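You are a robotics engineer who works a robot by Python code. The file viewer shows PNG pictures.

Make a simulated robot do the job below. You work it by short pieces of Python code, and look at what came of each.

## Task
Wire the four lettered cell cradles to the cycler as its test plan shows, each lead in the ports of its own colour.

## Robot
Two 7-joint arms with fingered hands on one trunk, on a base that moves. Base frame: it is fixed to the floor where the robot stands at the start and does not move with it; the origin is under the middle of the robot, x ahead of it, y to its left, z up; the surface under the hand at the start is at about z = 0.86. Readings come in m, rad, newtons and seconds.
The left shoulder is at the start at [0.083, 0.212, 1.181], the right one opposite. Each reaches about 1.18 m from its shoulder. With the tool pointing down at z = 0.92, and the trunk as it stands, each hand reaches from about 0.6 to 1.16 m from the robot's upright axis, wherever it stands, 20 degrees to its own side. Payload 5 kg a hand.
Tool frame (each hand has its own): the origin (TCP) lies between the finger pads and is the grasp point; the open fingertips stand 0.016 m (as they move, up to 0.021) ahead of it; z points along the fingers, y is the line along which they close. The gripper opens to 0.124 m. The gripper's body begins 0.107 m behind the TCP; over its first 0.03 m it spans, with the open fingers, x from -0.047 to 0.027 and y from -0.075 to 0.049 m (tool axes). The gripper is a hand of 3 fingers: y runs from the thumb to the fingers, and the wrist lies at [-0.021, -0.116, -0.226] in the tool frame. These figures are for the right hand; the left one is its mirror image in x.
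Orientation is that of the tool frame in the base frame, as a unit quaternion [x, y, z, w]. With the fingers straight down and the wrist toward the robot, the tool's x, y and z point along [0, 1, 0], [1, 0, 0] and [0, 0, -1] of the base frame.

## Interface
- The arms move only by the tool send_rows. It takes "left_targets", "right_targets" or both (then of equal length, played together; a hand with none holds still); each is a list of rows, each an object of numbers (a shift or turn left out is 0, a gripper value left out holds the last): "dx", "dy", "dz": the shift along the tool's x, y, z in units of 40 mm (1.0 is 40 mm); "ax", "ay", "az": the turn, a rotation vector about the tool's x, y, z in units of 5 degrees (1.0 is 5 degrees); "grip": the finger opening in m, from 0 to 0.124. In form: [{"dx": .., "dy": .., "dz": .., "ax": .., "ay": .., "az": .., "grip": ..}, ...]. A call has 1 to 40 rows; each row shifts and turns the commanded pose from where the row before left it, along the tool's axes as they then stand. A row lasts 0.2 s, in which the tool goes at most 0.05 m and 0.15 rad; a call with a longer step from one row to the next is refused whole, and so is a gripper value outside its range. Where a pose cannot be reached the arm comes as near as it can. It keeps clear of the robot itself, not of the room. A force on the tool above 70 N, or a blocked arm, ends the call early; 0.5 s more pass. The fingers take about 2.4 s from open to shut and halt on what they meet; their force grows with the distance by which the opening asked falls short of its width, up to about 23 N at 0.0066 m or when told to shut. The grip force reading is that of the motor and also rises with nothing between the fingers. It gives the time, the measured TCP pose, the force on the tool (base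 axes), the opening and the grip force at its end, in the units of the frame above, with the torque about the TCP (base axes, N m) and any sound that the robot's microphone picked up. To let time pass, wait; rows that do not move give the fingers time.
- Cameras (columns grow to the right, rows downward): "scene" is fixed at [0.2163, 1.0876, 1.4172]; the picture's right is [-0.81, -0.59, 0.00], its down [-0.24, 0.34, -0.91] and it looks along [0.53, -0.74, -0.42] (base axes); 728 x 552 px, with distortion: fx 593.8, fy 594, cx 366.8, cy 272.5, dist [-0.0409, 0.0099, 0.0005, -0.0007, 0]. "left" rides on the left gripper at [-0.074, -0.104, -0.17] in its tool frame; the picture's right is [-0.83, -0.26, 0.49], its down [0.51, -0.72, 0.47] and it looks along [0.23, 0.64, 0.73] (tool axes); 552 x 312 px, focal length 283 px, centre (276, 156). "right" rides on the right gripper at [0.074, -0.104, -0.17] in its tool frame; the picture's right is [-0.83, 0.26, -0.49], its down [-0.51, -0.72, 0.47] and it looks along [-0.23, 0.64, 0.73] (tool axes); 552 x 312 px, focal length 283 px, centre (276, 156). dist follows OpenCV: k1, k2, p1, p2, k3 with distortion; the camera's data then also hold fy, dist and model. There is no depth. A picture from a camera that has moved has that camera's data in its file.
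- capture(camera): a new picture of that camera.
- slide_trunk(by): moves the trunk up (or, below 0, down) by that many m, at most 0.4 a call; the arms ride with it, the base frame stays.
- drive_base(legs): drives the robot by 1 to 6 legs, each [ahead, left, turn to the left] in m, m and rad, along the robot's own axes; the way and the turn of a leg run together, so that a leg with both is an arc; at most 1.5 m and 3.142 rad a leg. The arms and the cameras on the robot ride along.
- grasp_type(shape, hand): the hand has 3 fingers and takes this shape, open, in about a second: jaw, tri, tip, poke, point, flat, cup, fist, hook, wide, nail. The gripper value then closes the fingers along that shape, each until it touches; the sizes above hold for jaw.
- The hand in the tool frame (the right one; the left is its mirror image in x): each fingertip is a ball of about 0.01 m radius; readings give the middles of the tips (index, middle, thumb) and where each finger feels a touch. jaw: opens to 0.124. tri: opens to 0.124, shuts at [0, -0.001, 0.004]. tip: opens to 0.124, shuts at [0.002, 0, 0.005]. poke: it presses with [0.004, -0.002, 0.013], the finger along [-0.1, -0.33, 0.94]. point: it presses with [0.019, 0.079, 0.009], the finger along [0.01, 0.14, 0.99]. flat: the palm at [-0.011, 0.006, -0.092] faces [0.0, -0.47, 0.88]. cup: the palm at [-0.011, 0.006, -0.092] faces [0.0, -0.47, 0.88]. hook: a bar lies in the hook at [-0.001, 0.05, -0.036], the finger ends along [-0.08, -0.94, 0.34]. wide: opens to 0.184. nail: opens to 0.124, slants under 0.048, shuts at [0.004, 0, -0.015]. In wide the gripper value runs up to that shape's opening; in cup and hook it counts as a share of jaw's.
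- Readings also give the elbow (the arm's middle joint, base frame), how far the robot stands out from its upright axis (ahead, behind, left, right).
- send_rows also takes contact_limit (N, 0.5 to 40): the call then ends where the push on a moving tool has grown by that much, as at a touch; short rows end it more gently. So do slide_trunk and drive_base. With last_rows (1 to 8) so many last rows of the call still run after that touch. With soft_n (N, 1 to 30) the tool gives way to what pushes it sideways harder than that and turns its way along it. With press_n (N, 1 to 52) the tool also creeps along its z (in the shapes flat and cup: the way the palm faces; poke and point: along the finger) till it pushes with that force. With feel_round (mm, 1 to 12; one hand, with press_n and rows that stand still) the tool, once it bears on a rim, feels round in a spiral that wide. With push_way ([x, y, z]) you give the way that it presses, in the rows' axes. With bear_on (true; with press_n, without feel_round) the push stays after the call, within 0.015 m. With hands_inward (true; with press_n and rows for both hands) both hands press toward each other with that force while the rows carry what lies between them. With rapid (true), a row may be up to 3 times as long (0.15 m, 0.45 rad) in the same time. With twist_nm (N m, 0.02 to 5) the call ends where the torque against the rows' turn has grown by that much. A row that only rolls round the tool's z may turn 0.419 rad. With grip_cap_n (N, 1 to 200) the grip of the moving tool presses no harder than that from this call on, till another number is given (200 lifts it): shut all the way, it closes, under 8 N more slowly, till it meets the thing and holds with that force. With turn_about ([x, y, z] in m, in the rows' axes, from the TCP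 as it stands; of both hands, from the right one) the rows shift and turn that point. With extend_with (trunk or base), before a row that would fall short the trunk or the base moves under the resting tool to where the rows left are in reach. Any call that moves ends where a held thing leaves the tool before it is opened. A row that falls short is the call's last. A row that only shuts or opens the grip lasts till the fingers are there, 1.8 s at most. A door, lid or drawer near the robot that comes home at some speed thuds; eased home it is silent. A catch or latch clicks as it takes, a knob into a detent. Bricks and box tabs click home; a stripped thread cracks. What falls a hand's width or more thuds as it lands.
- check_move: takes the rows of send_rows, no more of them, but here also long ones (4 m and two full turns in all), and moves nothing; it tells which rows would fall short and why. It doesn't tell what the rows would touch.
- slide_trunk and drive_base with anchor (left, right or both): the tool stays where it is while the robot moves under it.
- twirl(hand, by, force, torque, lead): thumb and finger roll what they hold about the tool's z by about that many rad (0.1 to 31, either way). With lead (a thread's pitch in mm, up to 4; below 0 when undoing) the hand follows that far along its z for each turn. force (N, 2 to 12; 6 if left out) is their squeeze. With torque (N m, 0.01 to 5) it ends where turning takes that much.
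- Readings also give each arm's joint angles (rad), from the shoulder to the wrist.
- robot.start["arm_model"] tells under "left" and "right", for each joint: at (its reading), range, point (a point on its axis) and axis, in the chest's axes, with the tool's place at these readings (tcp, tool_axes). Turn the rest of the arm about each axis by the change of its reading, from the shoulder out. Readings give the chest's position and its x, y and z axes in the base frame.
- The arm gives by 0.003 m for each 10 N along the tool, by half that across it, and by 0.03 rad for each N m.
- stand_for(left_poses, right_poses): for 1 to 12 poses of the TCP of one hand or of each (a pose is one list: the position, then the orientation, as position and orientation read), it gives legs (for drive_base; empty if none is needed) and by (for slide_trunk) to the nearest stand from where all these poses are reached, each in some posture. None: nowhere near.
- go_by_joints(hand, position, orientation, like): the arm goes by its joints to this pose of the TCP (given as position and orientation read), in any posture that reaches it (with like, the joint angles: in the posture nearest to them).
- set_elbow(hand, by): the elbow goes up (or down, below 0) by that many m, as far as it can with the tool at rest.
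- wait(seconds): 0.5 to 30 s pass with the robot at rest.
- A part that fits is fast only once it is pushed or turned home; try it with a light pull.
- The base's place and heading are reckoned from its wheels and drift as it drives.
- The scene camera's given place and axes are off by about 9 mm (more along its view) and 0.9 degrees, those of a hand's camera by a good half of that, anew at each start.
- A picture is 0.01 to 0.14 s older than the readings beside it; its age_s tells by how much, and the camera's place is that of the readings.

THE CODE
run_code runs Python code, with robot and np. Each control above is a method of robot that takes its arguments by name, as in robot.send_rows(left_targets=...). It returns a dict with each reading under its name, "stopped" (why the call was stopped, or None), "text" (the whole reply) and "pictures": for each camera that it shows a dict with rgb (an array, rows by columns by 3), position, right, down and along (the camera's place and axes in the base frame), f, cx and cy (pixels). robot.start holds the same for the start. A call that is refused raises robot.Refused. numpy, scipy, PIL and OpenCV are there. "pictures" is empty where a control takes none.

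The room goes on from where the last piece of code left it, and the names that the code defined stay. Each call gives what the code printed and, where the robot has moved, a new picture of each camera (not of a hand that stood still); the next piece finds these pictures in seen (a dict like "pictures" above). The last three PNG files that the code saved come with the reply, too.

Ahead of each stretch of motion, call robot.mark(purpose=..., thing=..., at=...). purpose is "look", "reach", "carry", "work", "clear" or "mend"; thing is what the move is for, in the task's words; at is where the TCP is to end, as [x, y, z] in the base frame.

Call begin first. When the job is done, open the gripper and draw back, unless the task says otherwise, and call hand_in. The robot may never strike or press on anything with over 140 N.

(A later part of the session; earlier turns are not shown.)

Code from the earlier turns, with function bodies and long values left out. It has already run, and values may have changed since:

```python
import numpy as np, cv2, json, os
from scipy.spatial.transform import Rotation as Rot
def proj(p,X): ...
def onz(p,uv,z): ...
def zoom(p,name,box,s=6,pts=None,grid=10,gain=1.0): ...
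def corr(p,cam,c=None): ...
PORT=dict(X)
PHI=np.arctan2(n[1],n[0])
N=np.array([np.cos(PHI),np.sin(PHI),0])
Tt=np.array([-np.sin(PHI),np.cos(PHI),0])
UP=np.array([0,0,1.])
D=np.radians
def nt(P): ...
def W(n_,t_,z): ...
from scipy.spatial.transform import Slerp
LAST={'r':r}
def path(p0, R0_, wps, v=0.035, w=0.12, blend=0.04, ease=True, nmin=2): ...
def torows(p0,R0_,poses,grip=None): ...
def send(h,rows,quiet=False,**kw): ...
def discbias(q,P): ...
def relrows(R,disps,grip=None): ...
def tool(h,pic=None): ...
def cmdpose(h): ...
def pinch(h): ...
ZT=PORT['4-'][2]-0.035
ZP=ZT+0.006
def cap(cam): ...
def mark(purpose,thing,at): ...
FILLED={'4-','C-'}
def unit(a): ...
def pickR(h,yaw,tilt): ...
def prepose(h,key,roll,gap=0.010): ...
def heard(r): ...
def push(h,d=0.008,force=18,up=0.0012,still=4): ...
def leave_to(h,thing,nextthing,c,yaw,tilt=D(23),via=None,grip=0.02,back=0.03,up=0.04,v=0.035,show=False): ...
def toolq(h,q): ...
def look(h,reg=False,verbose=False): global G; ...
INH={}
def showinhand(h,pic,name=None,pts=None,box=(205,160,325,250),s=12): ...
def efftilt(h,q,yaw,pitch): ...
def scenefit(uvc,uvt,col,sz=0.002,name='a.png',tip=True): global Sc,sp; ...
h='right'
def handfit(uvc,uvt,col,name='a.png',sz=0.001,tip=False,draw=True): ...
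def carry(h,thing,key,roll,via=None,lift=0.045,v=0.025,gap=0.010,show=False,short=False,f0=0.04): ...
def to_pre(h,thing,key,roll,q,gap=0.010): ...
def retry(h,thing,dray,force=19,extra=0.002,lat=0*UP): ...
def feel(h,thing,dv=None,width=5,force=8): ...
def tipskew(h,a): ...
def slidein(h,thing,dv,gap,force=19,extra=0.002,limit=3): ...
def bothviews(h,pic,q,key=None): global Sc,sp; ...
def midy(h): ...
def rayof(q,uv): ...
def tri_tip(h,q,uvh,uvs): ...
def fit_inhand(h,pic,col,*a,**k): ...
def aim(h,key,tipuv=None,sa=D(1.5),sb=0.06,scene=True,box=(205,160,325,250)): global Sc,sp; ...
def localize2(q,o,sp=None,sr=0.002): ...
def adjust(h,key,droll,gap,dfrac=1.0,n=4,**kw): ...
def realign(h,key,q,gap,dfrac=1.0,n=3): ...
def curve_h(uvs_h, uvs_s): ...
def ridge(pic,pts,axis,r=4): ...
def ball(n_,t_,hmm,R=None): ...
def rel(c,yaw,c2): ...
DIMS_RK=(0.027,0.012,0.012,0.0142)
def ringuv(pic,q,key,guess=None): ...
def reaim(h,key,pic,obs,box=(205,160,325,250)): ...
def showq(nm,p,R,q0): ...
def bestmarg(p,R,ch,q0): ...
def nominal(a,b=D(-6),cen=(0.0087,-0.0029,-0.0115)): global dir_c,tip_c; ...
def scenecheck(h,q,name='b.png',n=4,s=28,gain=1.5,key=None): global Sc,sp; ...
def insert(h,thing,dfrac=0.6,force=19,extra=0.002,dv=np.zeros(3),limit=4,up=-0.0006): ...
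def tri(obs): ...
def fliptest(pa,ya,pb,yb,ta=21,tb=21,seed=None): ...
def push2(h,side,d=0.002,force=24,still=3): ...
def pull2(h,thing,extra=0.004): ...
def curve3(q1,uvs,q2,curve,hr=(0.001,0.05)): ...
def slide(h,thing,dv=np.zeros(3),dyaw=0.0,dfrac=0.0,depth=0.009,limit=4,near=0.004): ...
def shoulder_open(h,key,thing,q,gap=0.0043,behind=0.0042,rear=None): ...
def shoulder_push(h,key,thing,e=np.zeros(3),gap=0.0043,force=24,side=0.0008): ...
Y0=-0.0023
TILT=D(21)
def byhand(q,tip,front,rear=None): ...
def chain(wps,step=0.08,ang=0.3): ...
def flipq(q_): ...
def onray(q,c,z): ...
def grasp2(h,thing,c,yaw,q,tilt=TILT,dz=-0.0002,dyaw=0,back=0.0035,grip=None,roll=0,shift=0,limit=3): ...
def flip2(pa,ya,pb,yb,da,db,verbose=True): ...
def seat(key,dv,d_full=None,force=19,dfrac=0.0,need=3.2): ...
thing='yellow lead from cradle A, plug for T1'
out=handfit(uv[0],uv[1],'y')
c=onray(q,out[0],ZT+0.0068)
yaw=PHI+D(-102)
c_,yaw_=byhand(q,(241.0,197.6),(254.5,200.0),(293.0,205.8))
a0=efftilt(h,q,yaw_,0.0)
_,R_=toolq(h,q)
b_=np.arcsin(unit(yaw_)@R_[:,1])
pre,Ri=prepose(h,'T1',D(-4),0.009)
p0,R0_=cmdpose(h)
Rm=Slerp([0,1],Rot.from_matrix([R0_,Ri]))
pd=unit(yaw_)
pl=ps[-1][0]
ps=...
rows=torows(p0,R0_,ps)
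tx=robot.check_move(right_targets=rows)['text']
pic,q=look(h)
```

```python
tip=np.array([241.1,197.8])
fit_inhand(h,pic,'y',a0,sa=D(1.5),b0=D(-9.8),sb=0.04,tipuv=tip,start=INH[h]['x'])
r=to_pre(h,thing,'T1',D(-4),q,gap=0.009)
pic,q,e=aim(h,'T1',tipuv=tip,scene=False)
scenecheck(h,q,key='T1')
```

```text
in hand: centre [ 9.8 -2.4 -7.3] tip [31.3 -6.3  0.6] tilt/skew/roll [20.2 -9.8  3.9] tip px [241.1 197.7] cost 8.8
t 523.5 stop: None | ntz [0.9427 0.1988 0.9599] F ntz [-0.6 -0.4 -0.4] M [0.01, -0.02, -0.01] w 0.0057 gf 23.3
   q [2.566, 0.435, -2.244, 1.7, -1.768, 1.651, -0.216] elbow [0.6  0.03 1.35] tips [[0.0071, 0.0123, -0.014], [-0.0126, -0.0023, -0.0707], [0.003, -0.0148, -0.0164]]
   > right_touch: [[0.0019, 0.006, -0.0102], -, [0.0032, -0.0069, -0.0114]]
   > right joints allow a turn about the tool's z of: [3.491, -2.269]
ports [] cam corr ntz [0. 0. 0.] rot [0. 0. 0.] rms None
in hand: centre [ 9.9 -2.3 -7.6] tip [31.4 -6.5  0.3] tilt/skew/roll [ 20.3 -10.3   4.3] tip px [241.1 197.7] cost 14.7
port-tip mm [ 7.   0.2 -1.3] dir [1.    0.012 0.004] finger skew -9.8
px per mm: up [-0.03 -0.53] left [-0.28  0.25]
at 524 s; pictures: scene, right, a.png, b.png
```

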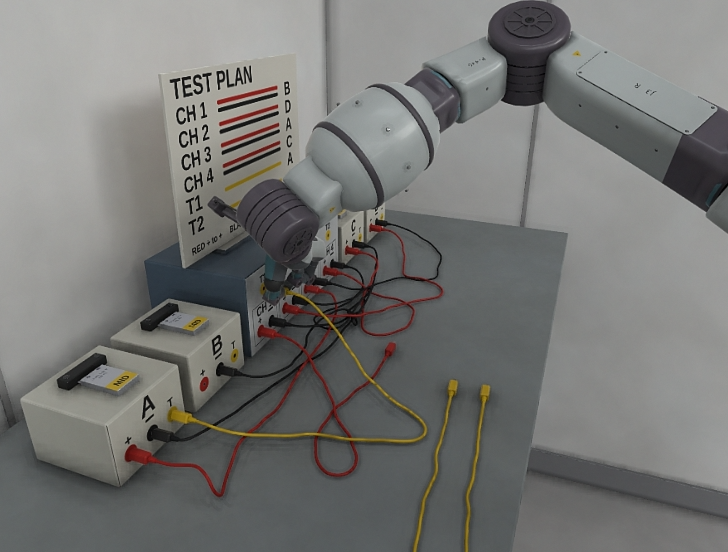

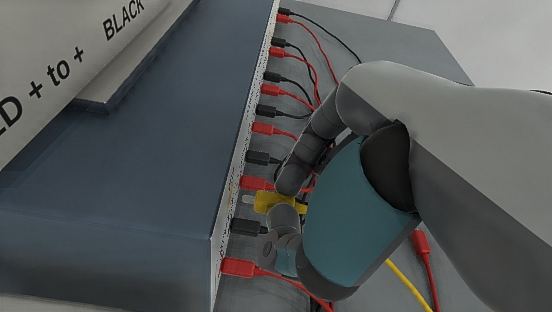

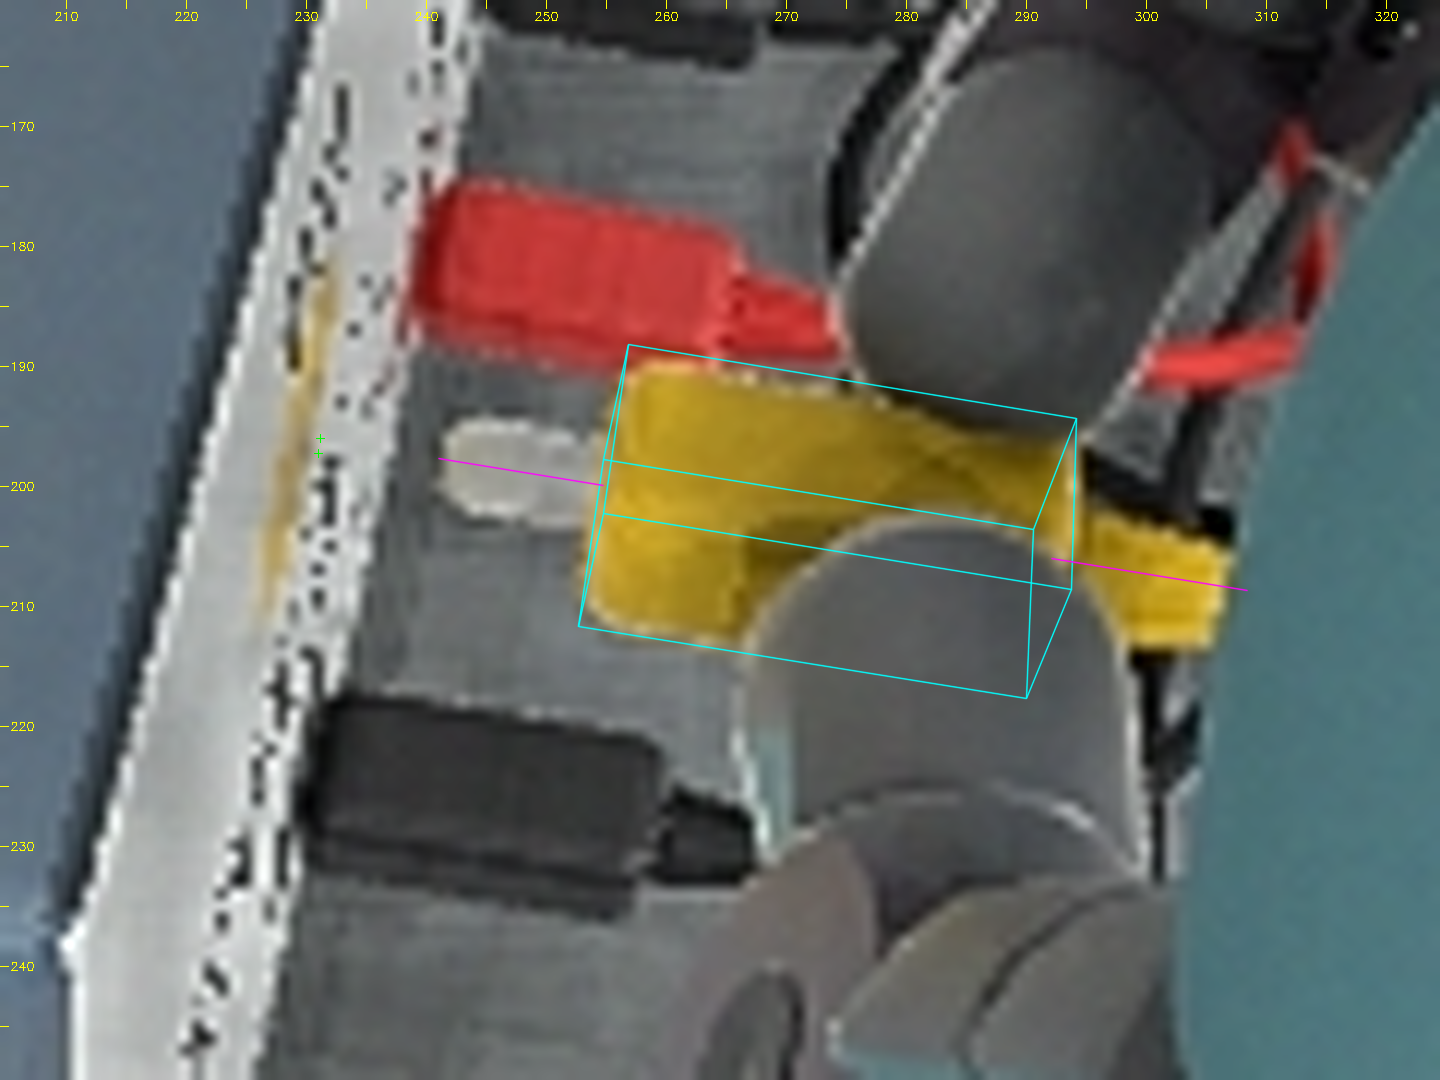

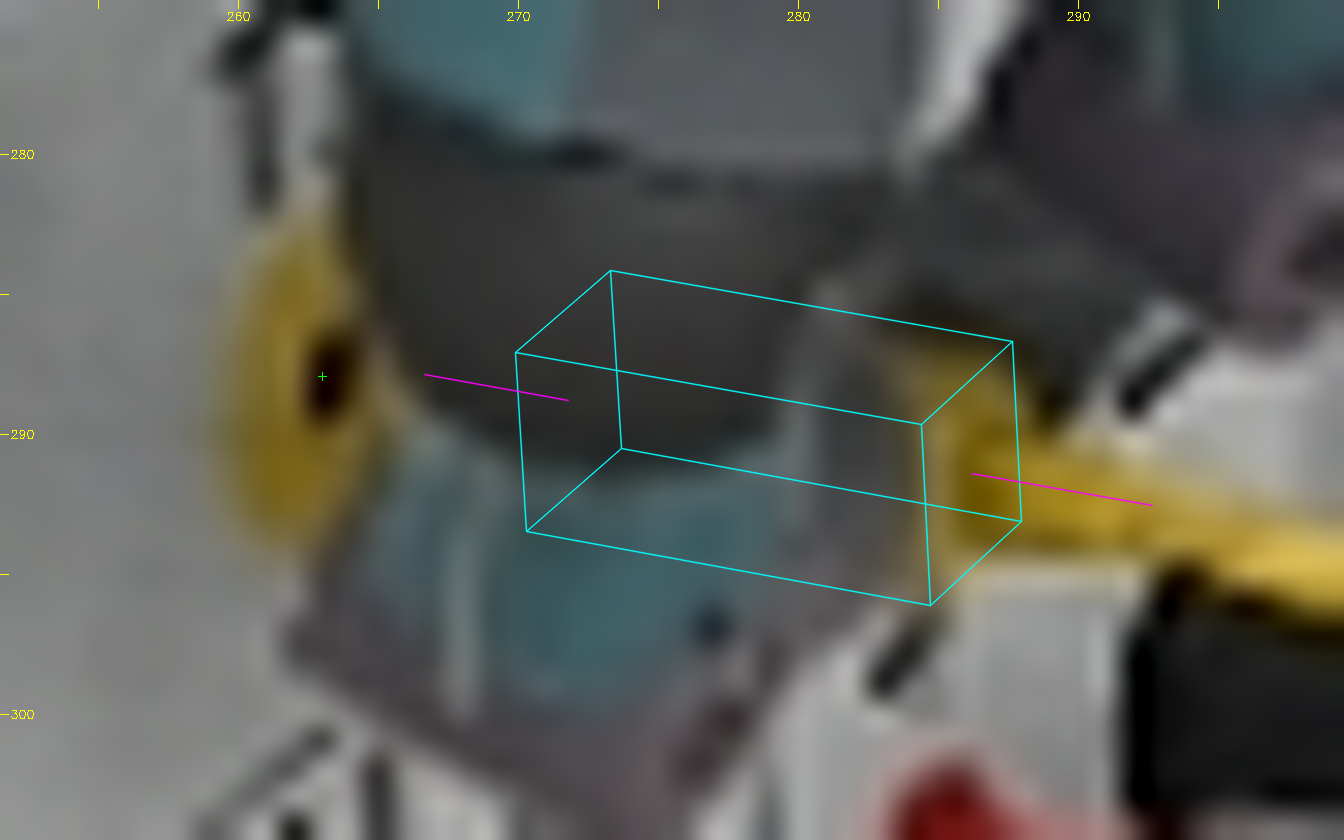

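```python
print(discbias(q,PORT['T1']))
b,_=discbias(q,PORT['T1'])
q,e=reaim(h,'T1',pic,{'T1':np.array([229.25,196.7])-b})
ok=seat('T1',0.0002*Tt+0.0003*UP,need=2.2); print(ok)
pic,q=look(h)
zoom(pic,'c.png',(205,160,325,250),9,gain=1.6,grid=5,pts=proj(q,np.array([PORT['T1'],PORT['T1']-0.027*N])))
```

```text
(array([-0.0789,  0.1359]), array([ 1.9119, 31.6974]))
cam corr ntz [-1.3  0.3 -0. ] rot [ 0.1  0.1 -0.1]
port-tip mm [ 8.3 -0.2 -1.3] dir [1.    0.012 0.004]
slide in: stopped tip past port mm: reading [ 1.4 -0.8 -0.2] cmd [2.3 0.2 0.3] F [ 0.1 -0.3 -0.5] [] [[0.0023, 0.0057, -0.0109], None, [0.0038, -0.0066, -0.0119]]
ports [] cam corr ntz [0. 0. 0.] rot [0. 0. 0.] rms None
not in 1.8637032063053502
False
ports [] cam corr ntz [0. 0. 0.] rot [0. 0. 0.] rms None
at 526 s; pictures: scene, right, a.png, b.png, c.png
```

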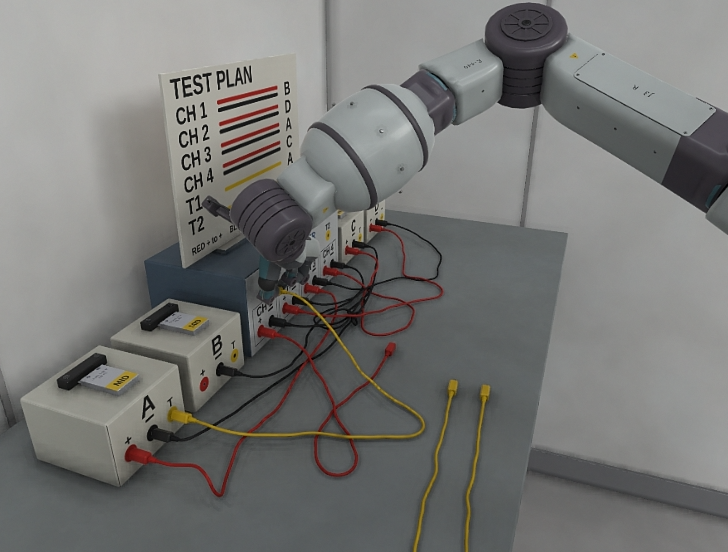

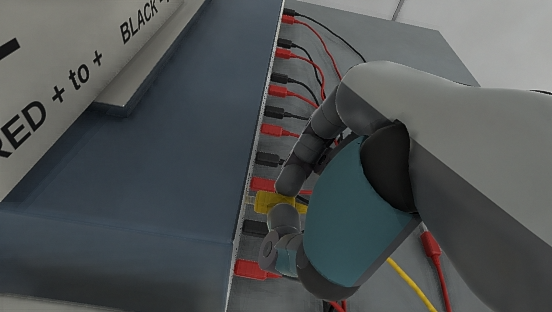

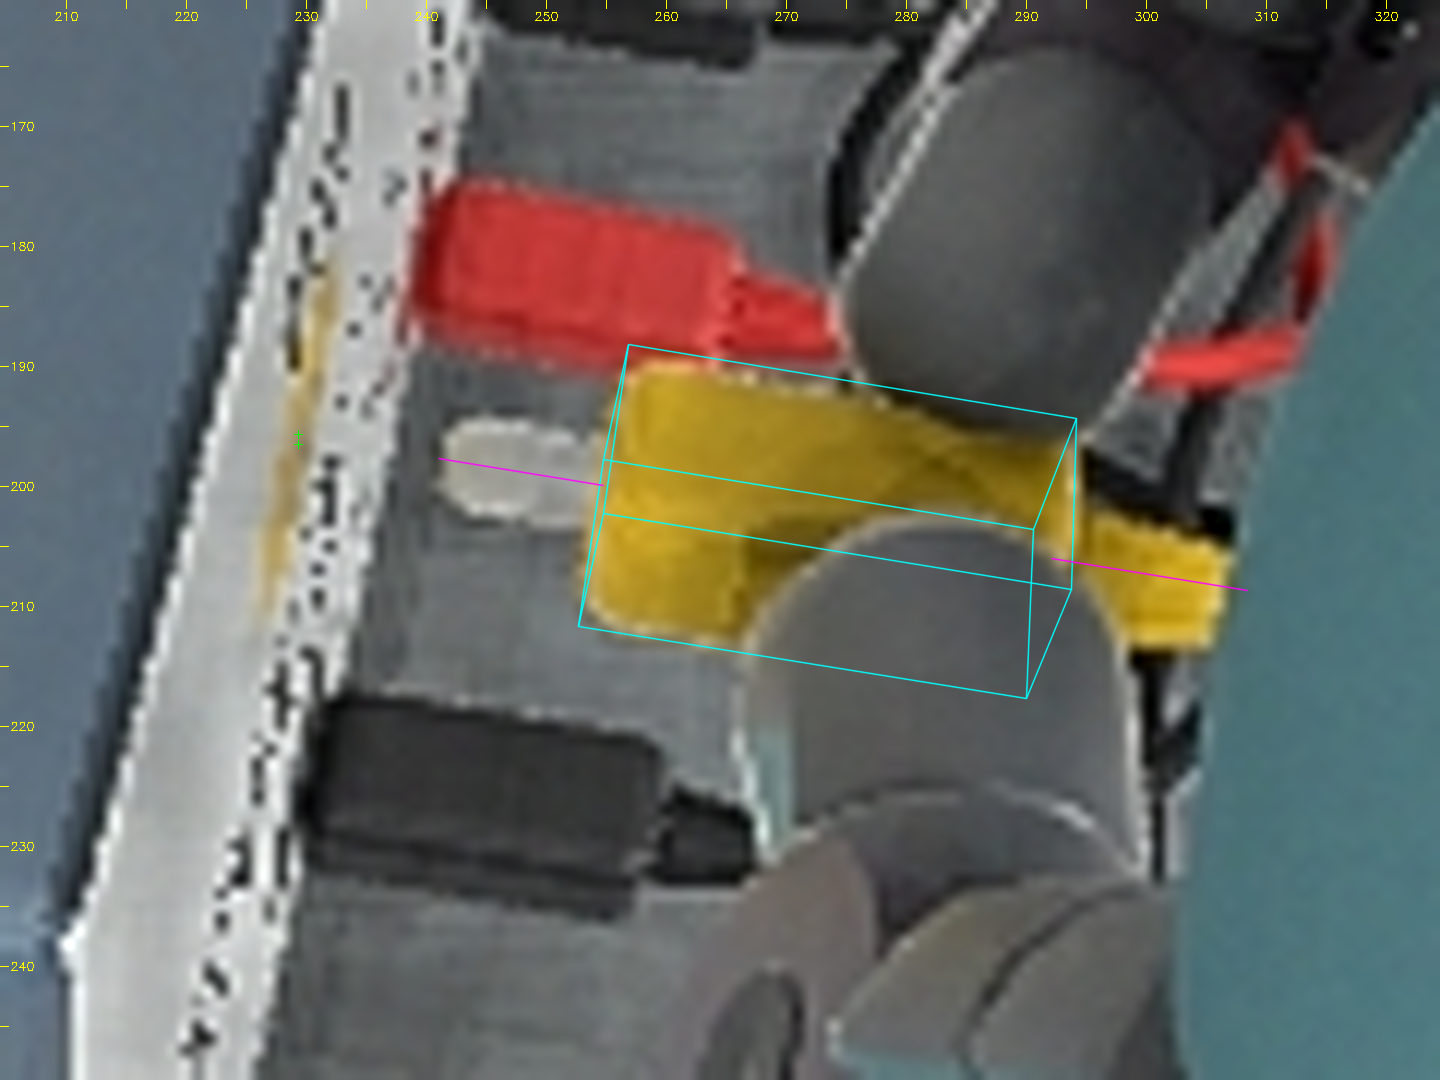

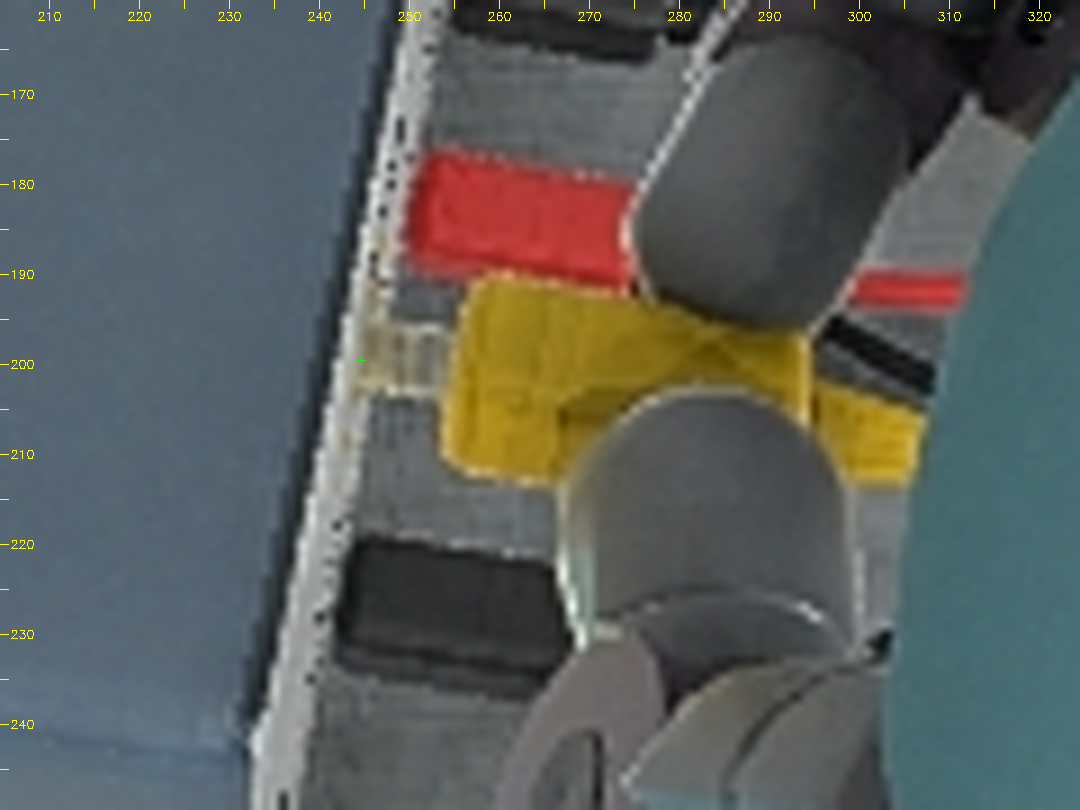

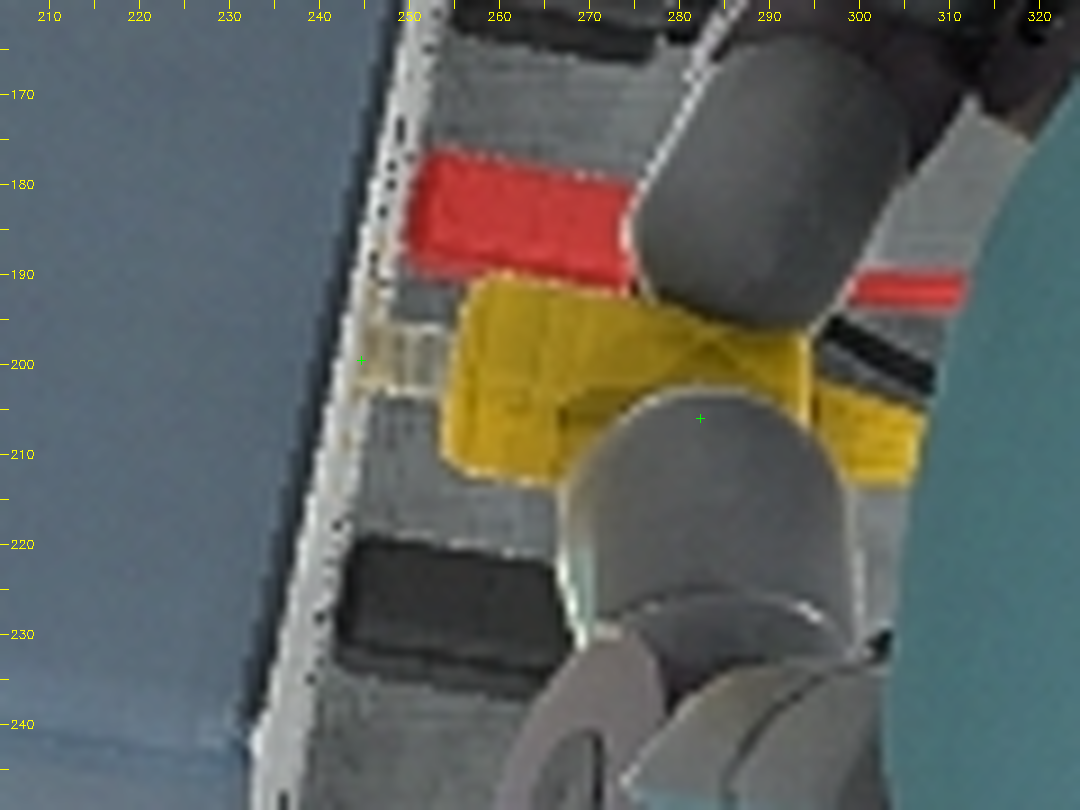

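```python
pp,RR=tool(h); mark('work',thing,pp+0.008*N)
dv=0.005*N-0.0003*UP
r=send(h,relrows(RR,[dv/2,dv/2]+[0*UP]*2),press_n=9,push_way=[float(v) for v in RR.T@N],quiet=True)
print('F',nt(r[h+'_mean force']).round(1),nt(r[h+'_force']).round(1),'moved',(nt(tool(h)[0]-pp)*1000).round(1),'w',r[h+'_grip_width'],'gf',r[h+'_grasp_force'],heard(r),r[h+'_fingertips'])
pic,q=look(h)
zoom(pic,'a.png',(205,160,325,250),10,gain=1.6,grid=5,pts=proj(q,np.array([PORT['T1'],PORT['T1']-0.027*N])))
```

```text
F [-8.2 -0.5  1.4] [-8.5 -0.6  1.6] moved [3.8 1.  1.3] w 0.0059 gf 22.7 [] [[0.0071, 0.0123, -0.014], [-0.0126, -0.0023, -0.0707], [0.0023, -0.016, -0.0181]]
ports [] cam corr ntz [0. 0. 0.] rot [0. 0. 0.] rms None
at 527 s; pictures: scene, a.png
```

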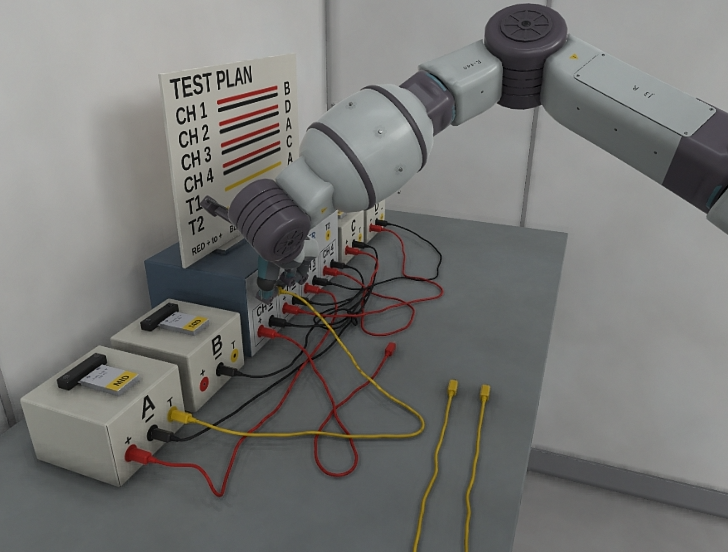

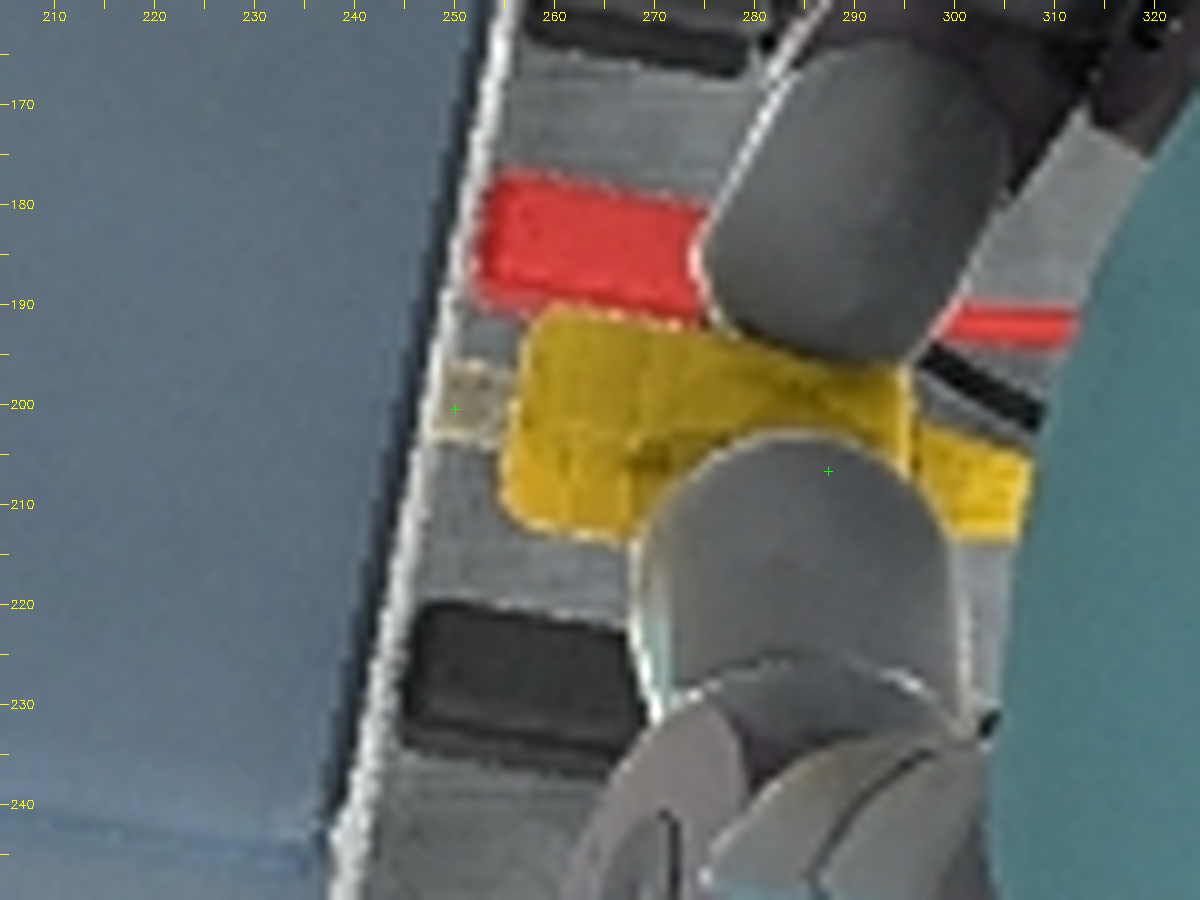

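```python
r=push(h,d=0.0065,force=20,up=0.0,still=3)
print(r[h+'_fingertips'])
if heard(r):
    pull2(h,thing,extra=0.001); FILLED.add('T1')
pic,q=look(h)
zoom(pic,'a.png',(205,160,325,250),10,gain=1.6,grid=5,pts=proj(q,np.array([PORT['T1'],PORT['T1']-0.027*N])))
```

```text
push: F [-13.4  -0.1   0.4] last [-14.   -0.1  -0.4] moved mm [ 7.   0.3 -0.4] w 0.0058 gf 23.1 None ['heard: snap'] touch [[0.0016, 0.0067, -0.0099], None, [0.0016, -0.007, -0.0126]]
[[0.0071, 0.0123, -0.014], [-0.0126, -0.0023, -0.0707], [-0.0001, -0.0144, -0.0166]]
pull: F [ 6.2  0.7 -0.3] last [5.2 0.6 0.4] moved mm [-3.3  0.8 -2.5] w 0.0059 []
ports [] cam corr ntz [0. 0. 0.] rot [0. 0. 0.] rms None
at 529 s; pictures: scene, right, a.png
```

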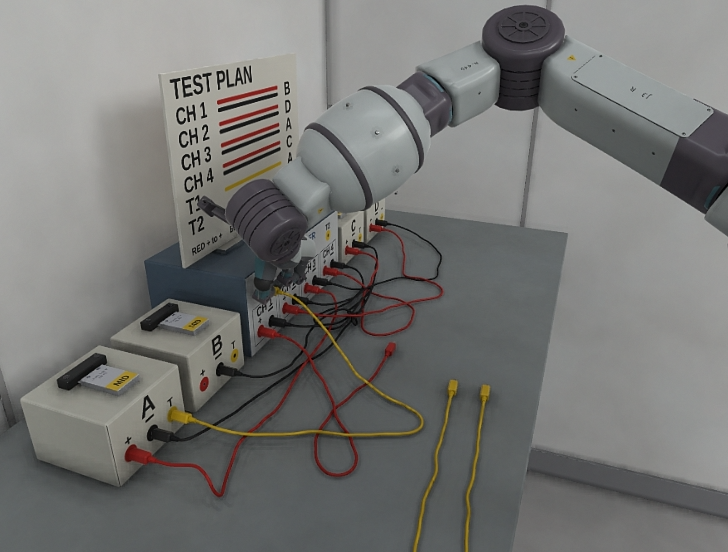

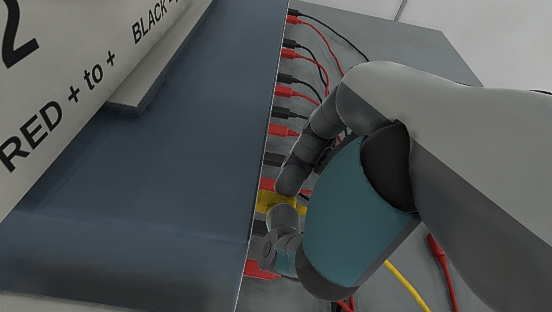

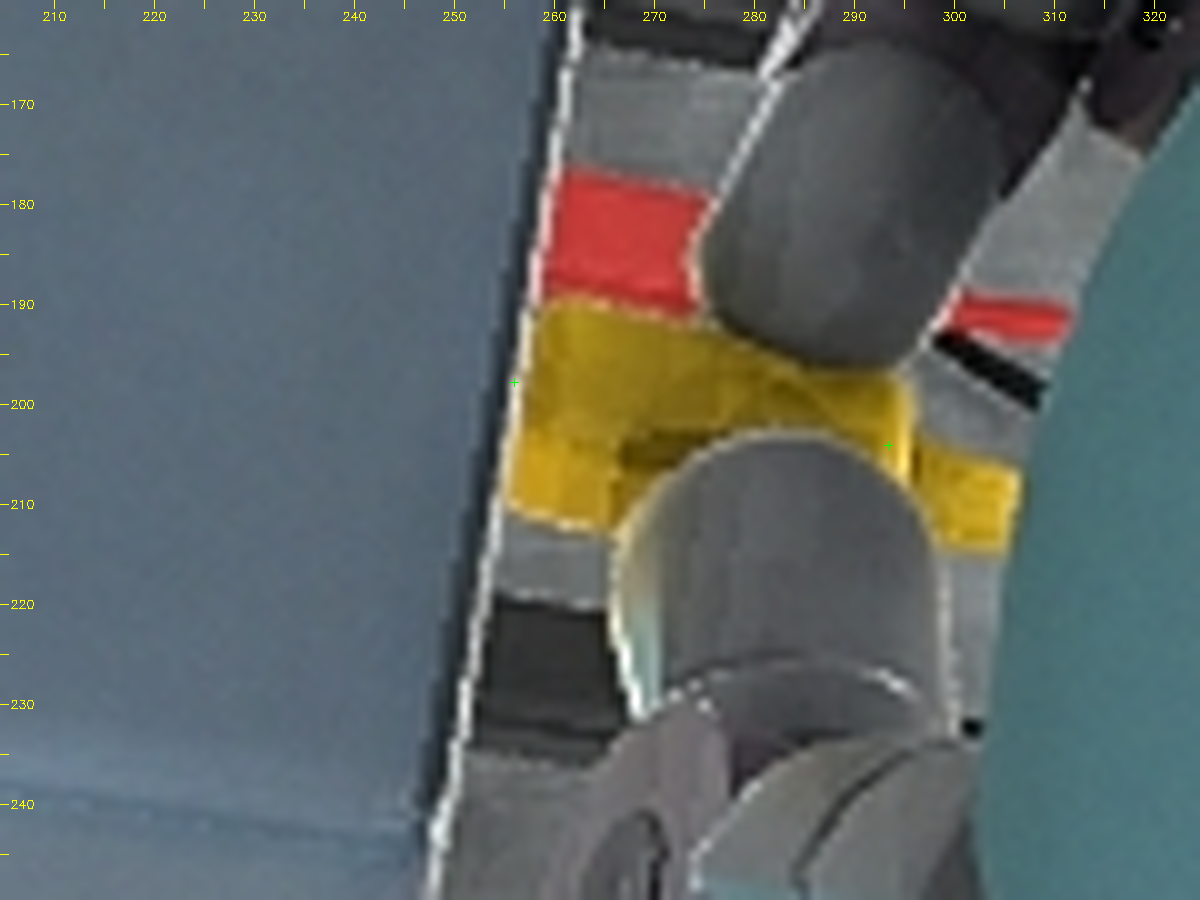

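```python
DIMS=DIMS_RK
sp=cap('scene'); Sc=corr(sp,'scene')
ra=scenefit((389.5,350),(393.5,342.5),'r',name='b.png'); c,yaw=ra[0].copy(),ra[1]; c=onray(Sc,c,ZP)
prev=thing; thing='red lead from CH1 +, plug for cradle B +'
p0,R0_=cmdpose(h); Rg=pickR(h,yaw,TILT); Rm=Slerp([0,1],Rot.from_matrix([R0_,Rg]))
r=leave_to(h,prev,thing,c,yaw,tilt=TILT,via=[(W(0.82,0.15,0.985),Rm(0.5).as_matrix())],grip=0.02,back=0.02,up=0.037)
pic,q=look(h)
uv=proj(q,np.array([c,c+0.0275*unit(yaw)])); print(uv.round(1))
out=handfit(uv[0],uv[1],'r')
```

```text
plug ntz [0.7674 0.1522 0.8678] h mm 6.5 yaw/pitch/roll [-87.6  -1.8   2.1] tip h 5.6 cost 1.4
t 533.8 stop: None | ntz [0.7656 0.1728 0.8919] F ntz [-0.1  0.2 -0.3] M [0.01, 0.03, 0.0] w 0.0208 gf 0.0
   q [2.424, 0.557, -2.206, 1.625, -0.99, 1.768, 1.002] elbow [ 0.59 -0.02  1.29] tips [[0.005, 0.0206, -0.0142], [-0.013, -0.005, -0.0572], [0.0021, -0.0216, -0.0152]]
   > right joints allow a turn about the tool's z of: [1.92, -4.014]
ports [] cam corr ntz [0. 0. 0.] rot [0. 0. 0.] rms None
[[249.2 221.3]
 [215.8 214.7]]
plug ntz [0.769  0.1489 0.868 ] h mm 6.7 yaw/pitch/roll [-90.9  -5.4   1.9] tip h 4.1 cost 2.3
at 534 s; pictures: scene, right, b.png, a.png
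```

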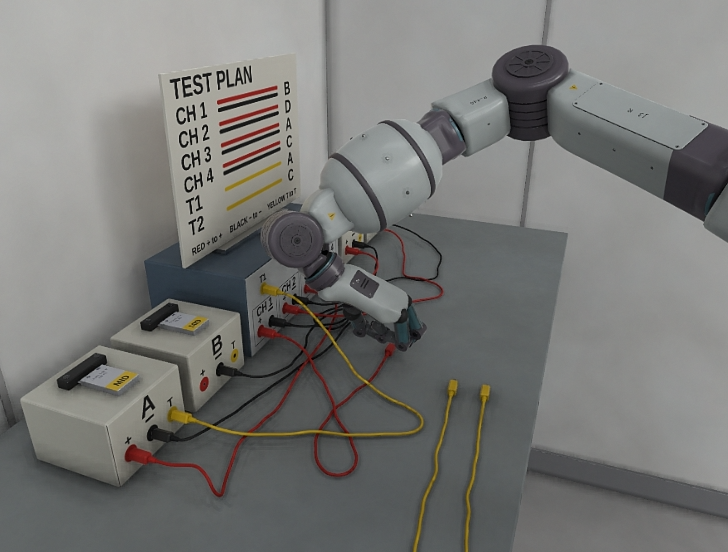

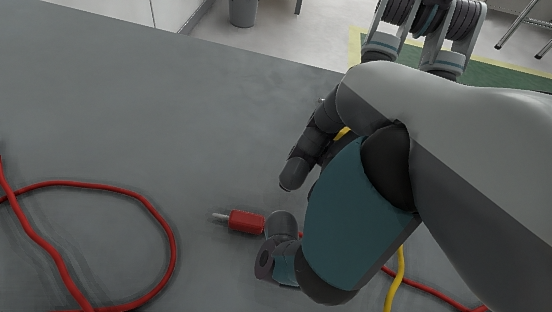

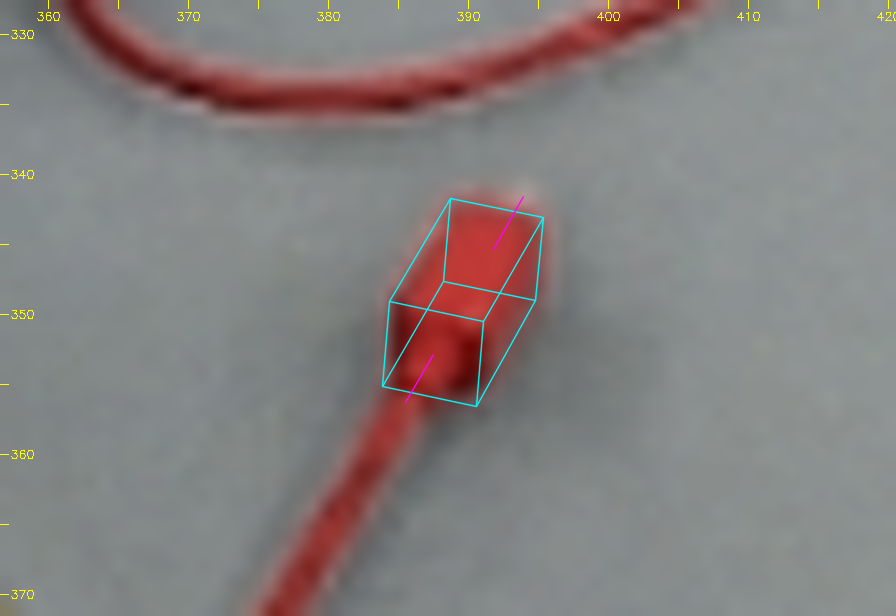

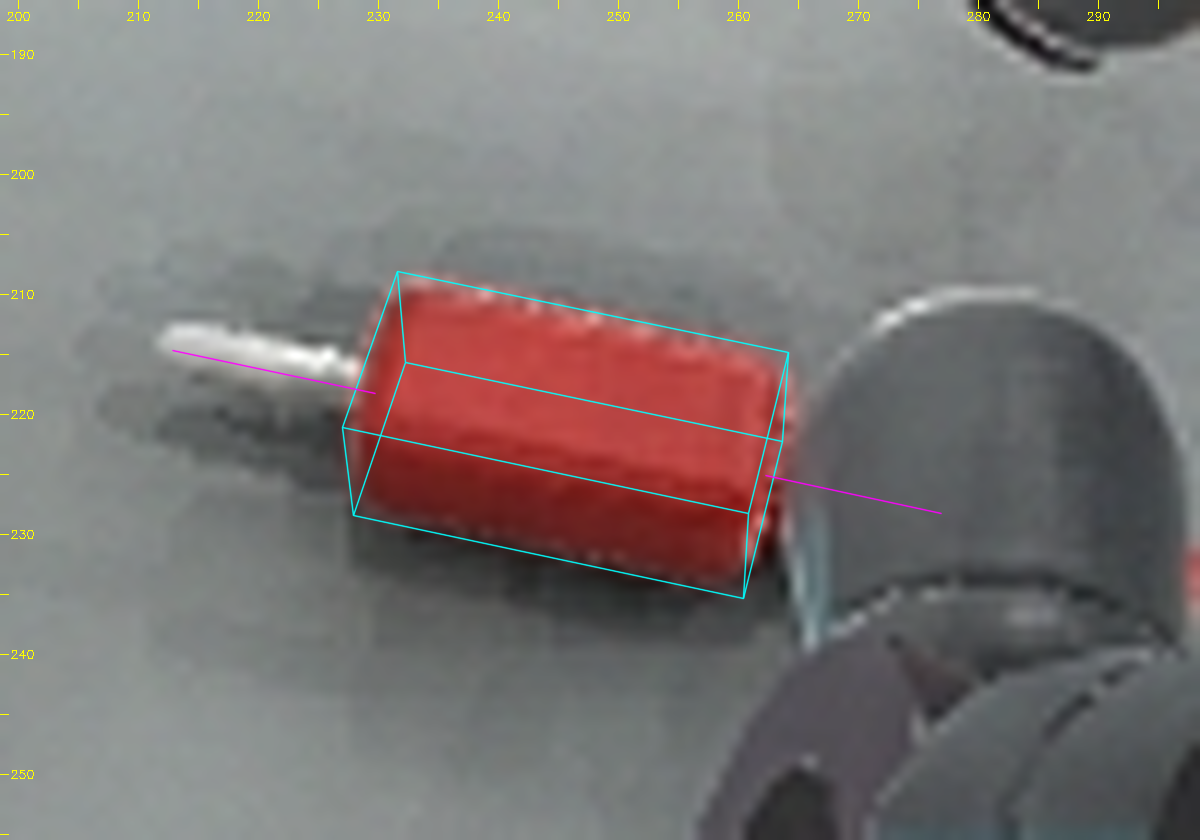

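```python
c=onray(q,out[0],ZT+0.0068); yaw=PHI+D(-88)
ok=grasp2(h,thing,c,yaw,q,back=0.003)
pic,q=look(h)
zoom(pic,'a.png',(205,160,325,250),10,gain=1.6,grid=5)
```

```text
descent: stopped err mm [-1.  -1.2  0.7] F [ 1.2 -0.8  3. ] touch [None, None, [-0.0024, -0.0125, -0.0057]] elbow [ 0.59 -0.02  1.26]
eased up
closed: w 0.0076 gf 15.4 F [-0.2 -0.1 -0.4] touch [[0.0042, 0.0059, -0.0121], None, [0.0034, -0.0073, -0.0132]] tips [[0.0063, 0.012, -0.0136], [-0.0136, -0.0057, -0.0648], [0.0027, -0.0152, -0.0167]]
ports [] cam corr ntz [0. 0. 0.] rot [0. 0. 0.] rms None
at 538 s; pictures: scene, right, a.png
```

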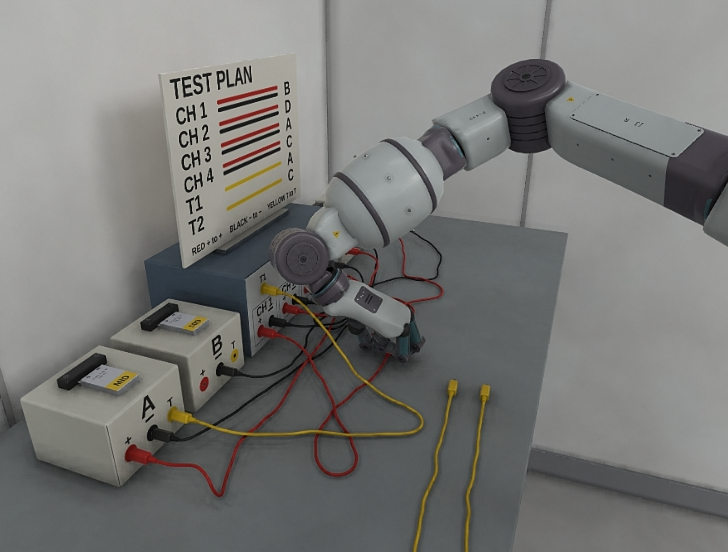

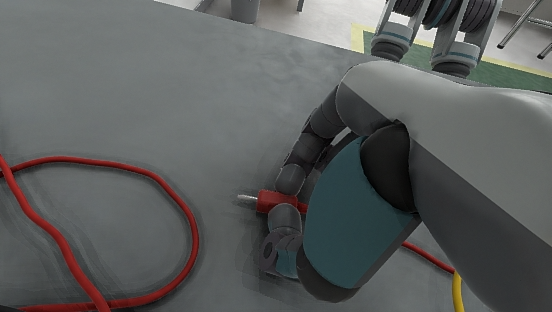

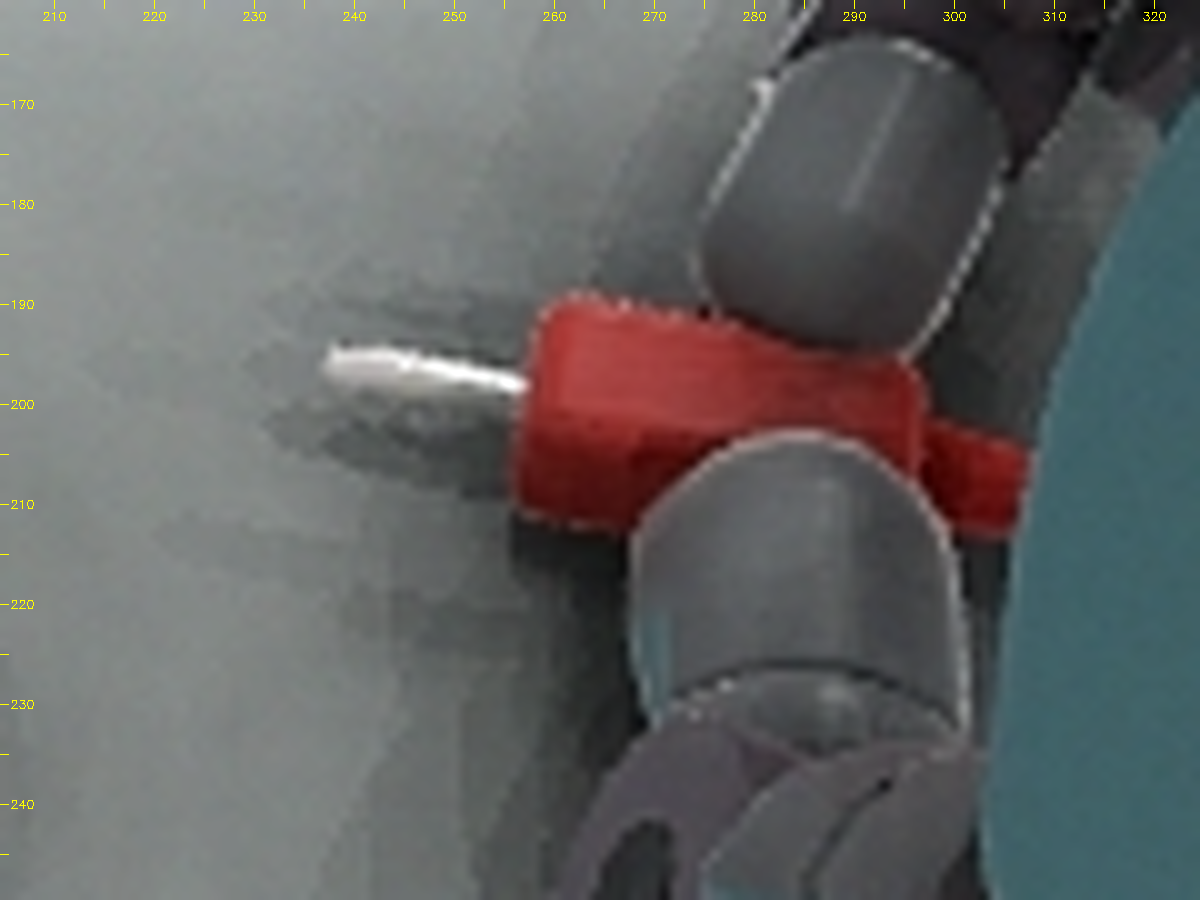

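```python
c_,yaw_=byhand(q,(236.7,196.2),(257.0,199.5),(295.5,205.7))
a0=efftilt(h,q,yaw_,0.0); _,R_=toolq(h,q); b_=np.arcsin(unit(yaw_)@R_[:,1]); print('tilt',np.degrees(a0),'skew',np.degrees(b_),'finger skew',np.degrees(tipskew(h,a0)))
fit_inhand(h,pic,'r',a0,sa=D(1.5),b0=b_,sb=0.06,tipuv=np.array([236.7,196.2]),start=np.array([0.009,Y0,-0.011,a0/50,b_/50,0]))
r=carry(h,thing,'B+',D(-17),via=[(W(0.755,0.25,0.94),0.3),(W(0.82,0.37,0.935),0.75)],short=True,lift=0.06,f0=0.05,v=0.022)
pic,q=look(h)
fit_inhand(h,pic,'r',a0,sa=D(1.5),b0=b_,sb=0.06,start=INH[h]['x'])
showinhand(h,pic,'a.png',box=(205,160,325,250))
print('finger skew',np.degrees(tipskew(h,a0)).round(1))
```

```text
centre [0.7669 0.1476 0.8673] heading -84.6 pin mm 14.5
tilt 20.182731786050326 skew -10.227461784322365 finger skew -9.288359868192806
in hand: centre [ 9.  -2.4 -9.5] tip [34.6 -7.2 -0. ] tilt/skew/roll [ 20.2 -10.   -0.3] tip px [237.  196.3] cost 4.9
t 542.6 stop: None | ntz [0.8976 0.3845 0.9083] F ntz [ 0.2 -0.9  0.2] M [-0.06, 0.01, -0.03] w 0.0057 gf 23.1
   q [2.45, 0.014, -2.241, 1.576, -1.628, 1.859, 0.01] elbow [0.67 0.23 1.31] tips [[0.0079, 0.0119, -0.014], [-0.013, -0.0028, -0.0711], [0.0027, -0.0152, -0.0167]]
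   > right_touch: [[0.0048, 0.0054, -0.0132], -, [0.0059, -0.0075, -0.0127]]
   > right joints allow a turn about the tool's z of: [3.142, -2.793]
ports ['B+', 'BT'] cam corr ntz [ 0.9 -0.2 -0. ] rot [ 0.3 -0.   0.3] rms 0.08
in hand: centre [ 9.6 -2.3 -8.2] tip [35.4 -5.9  1. ] tilt/skew/roll [19.7 -7.5  1.9] tip px [236.  194.8] cost 2.8
finger skew -12.1
at 543 s; pictures: scene, right, a.png
```

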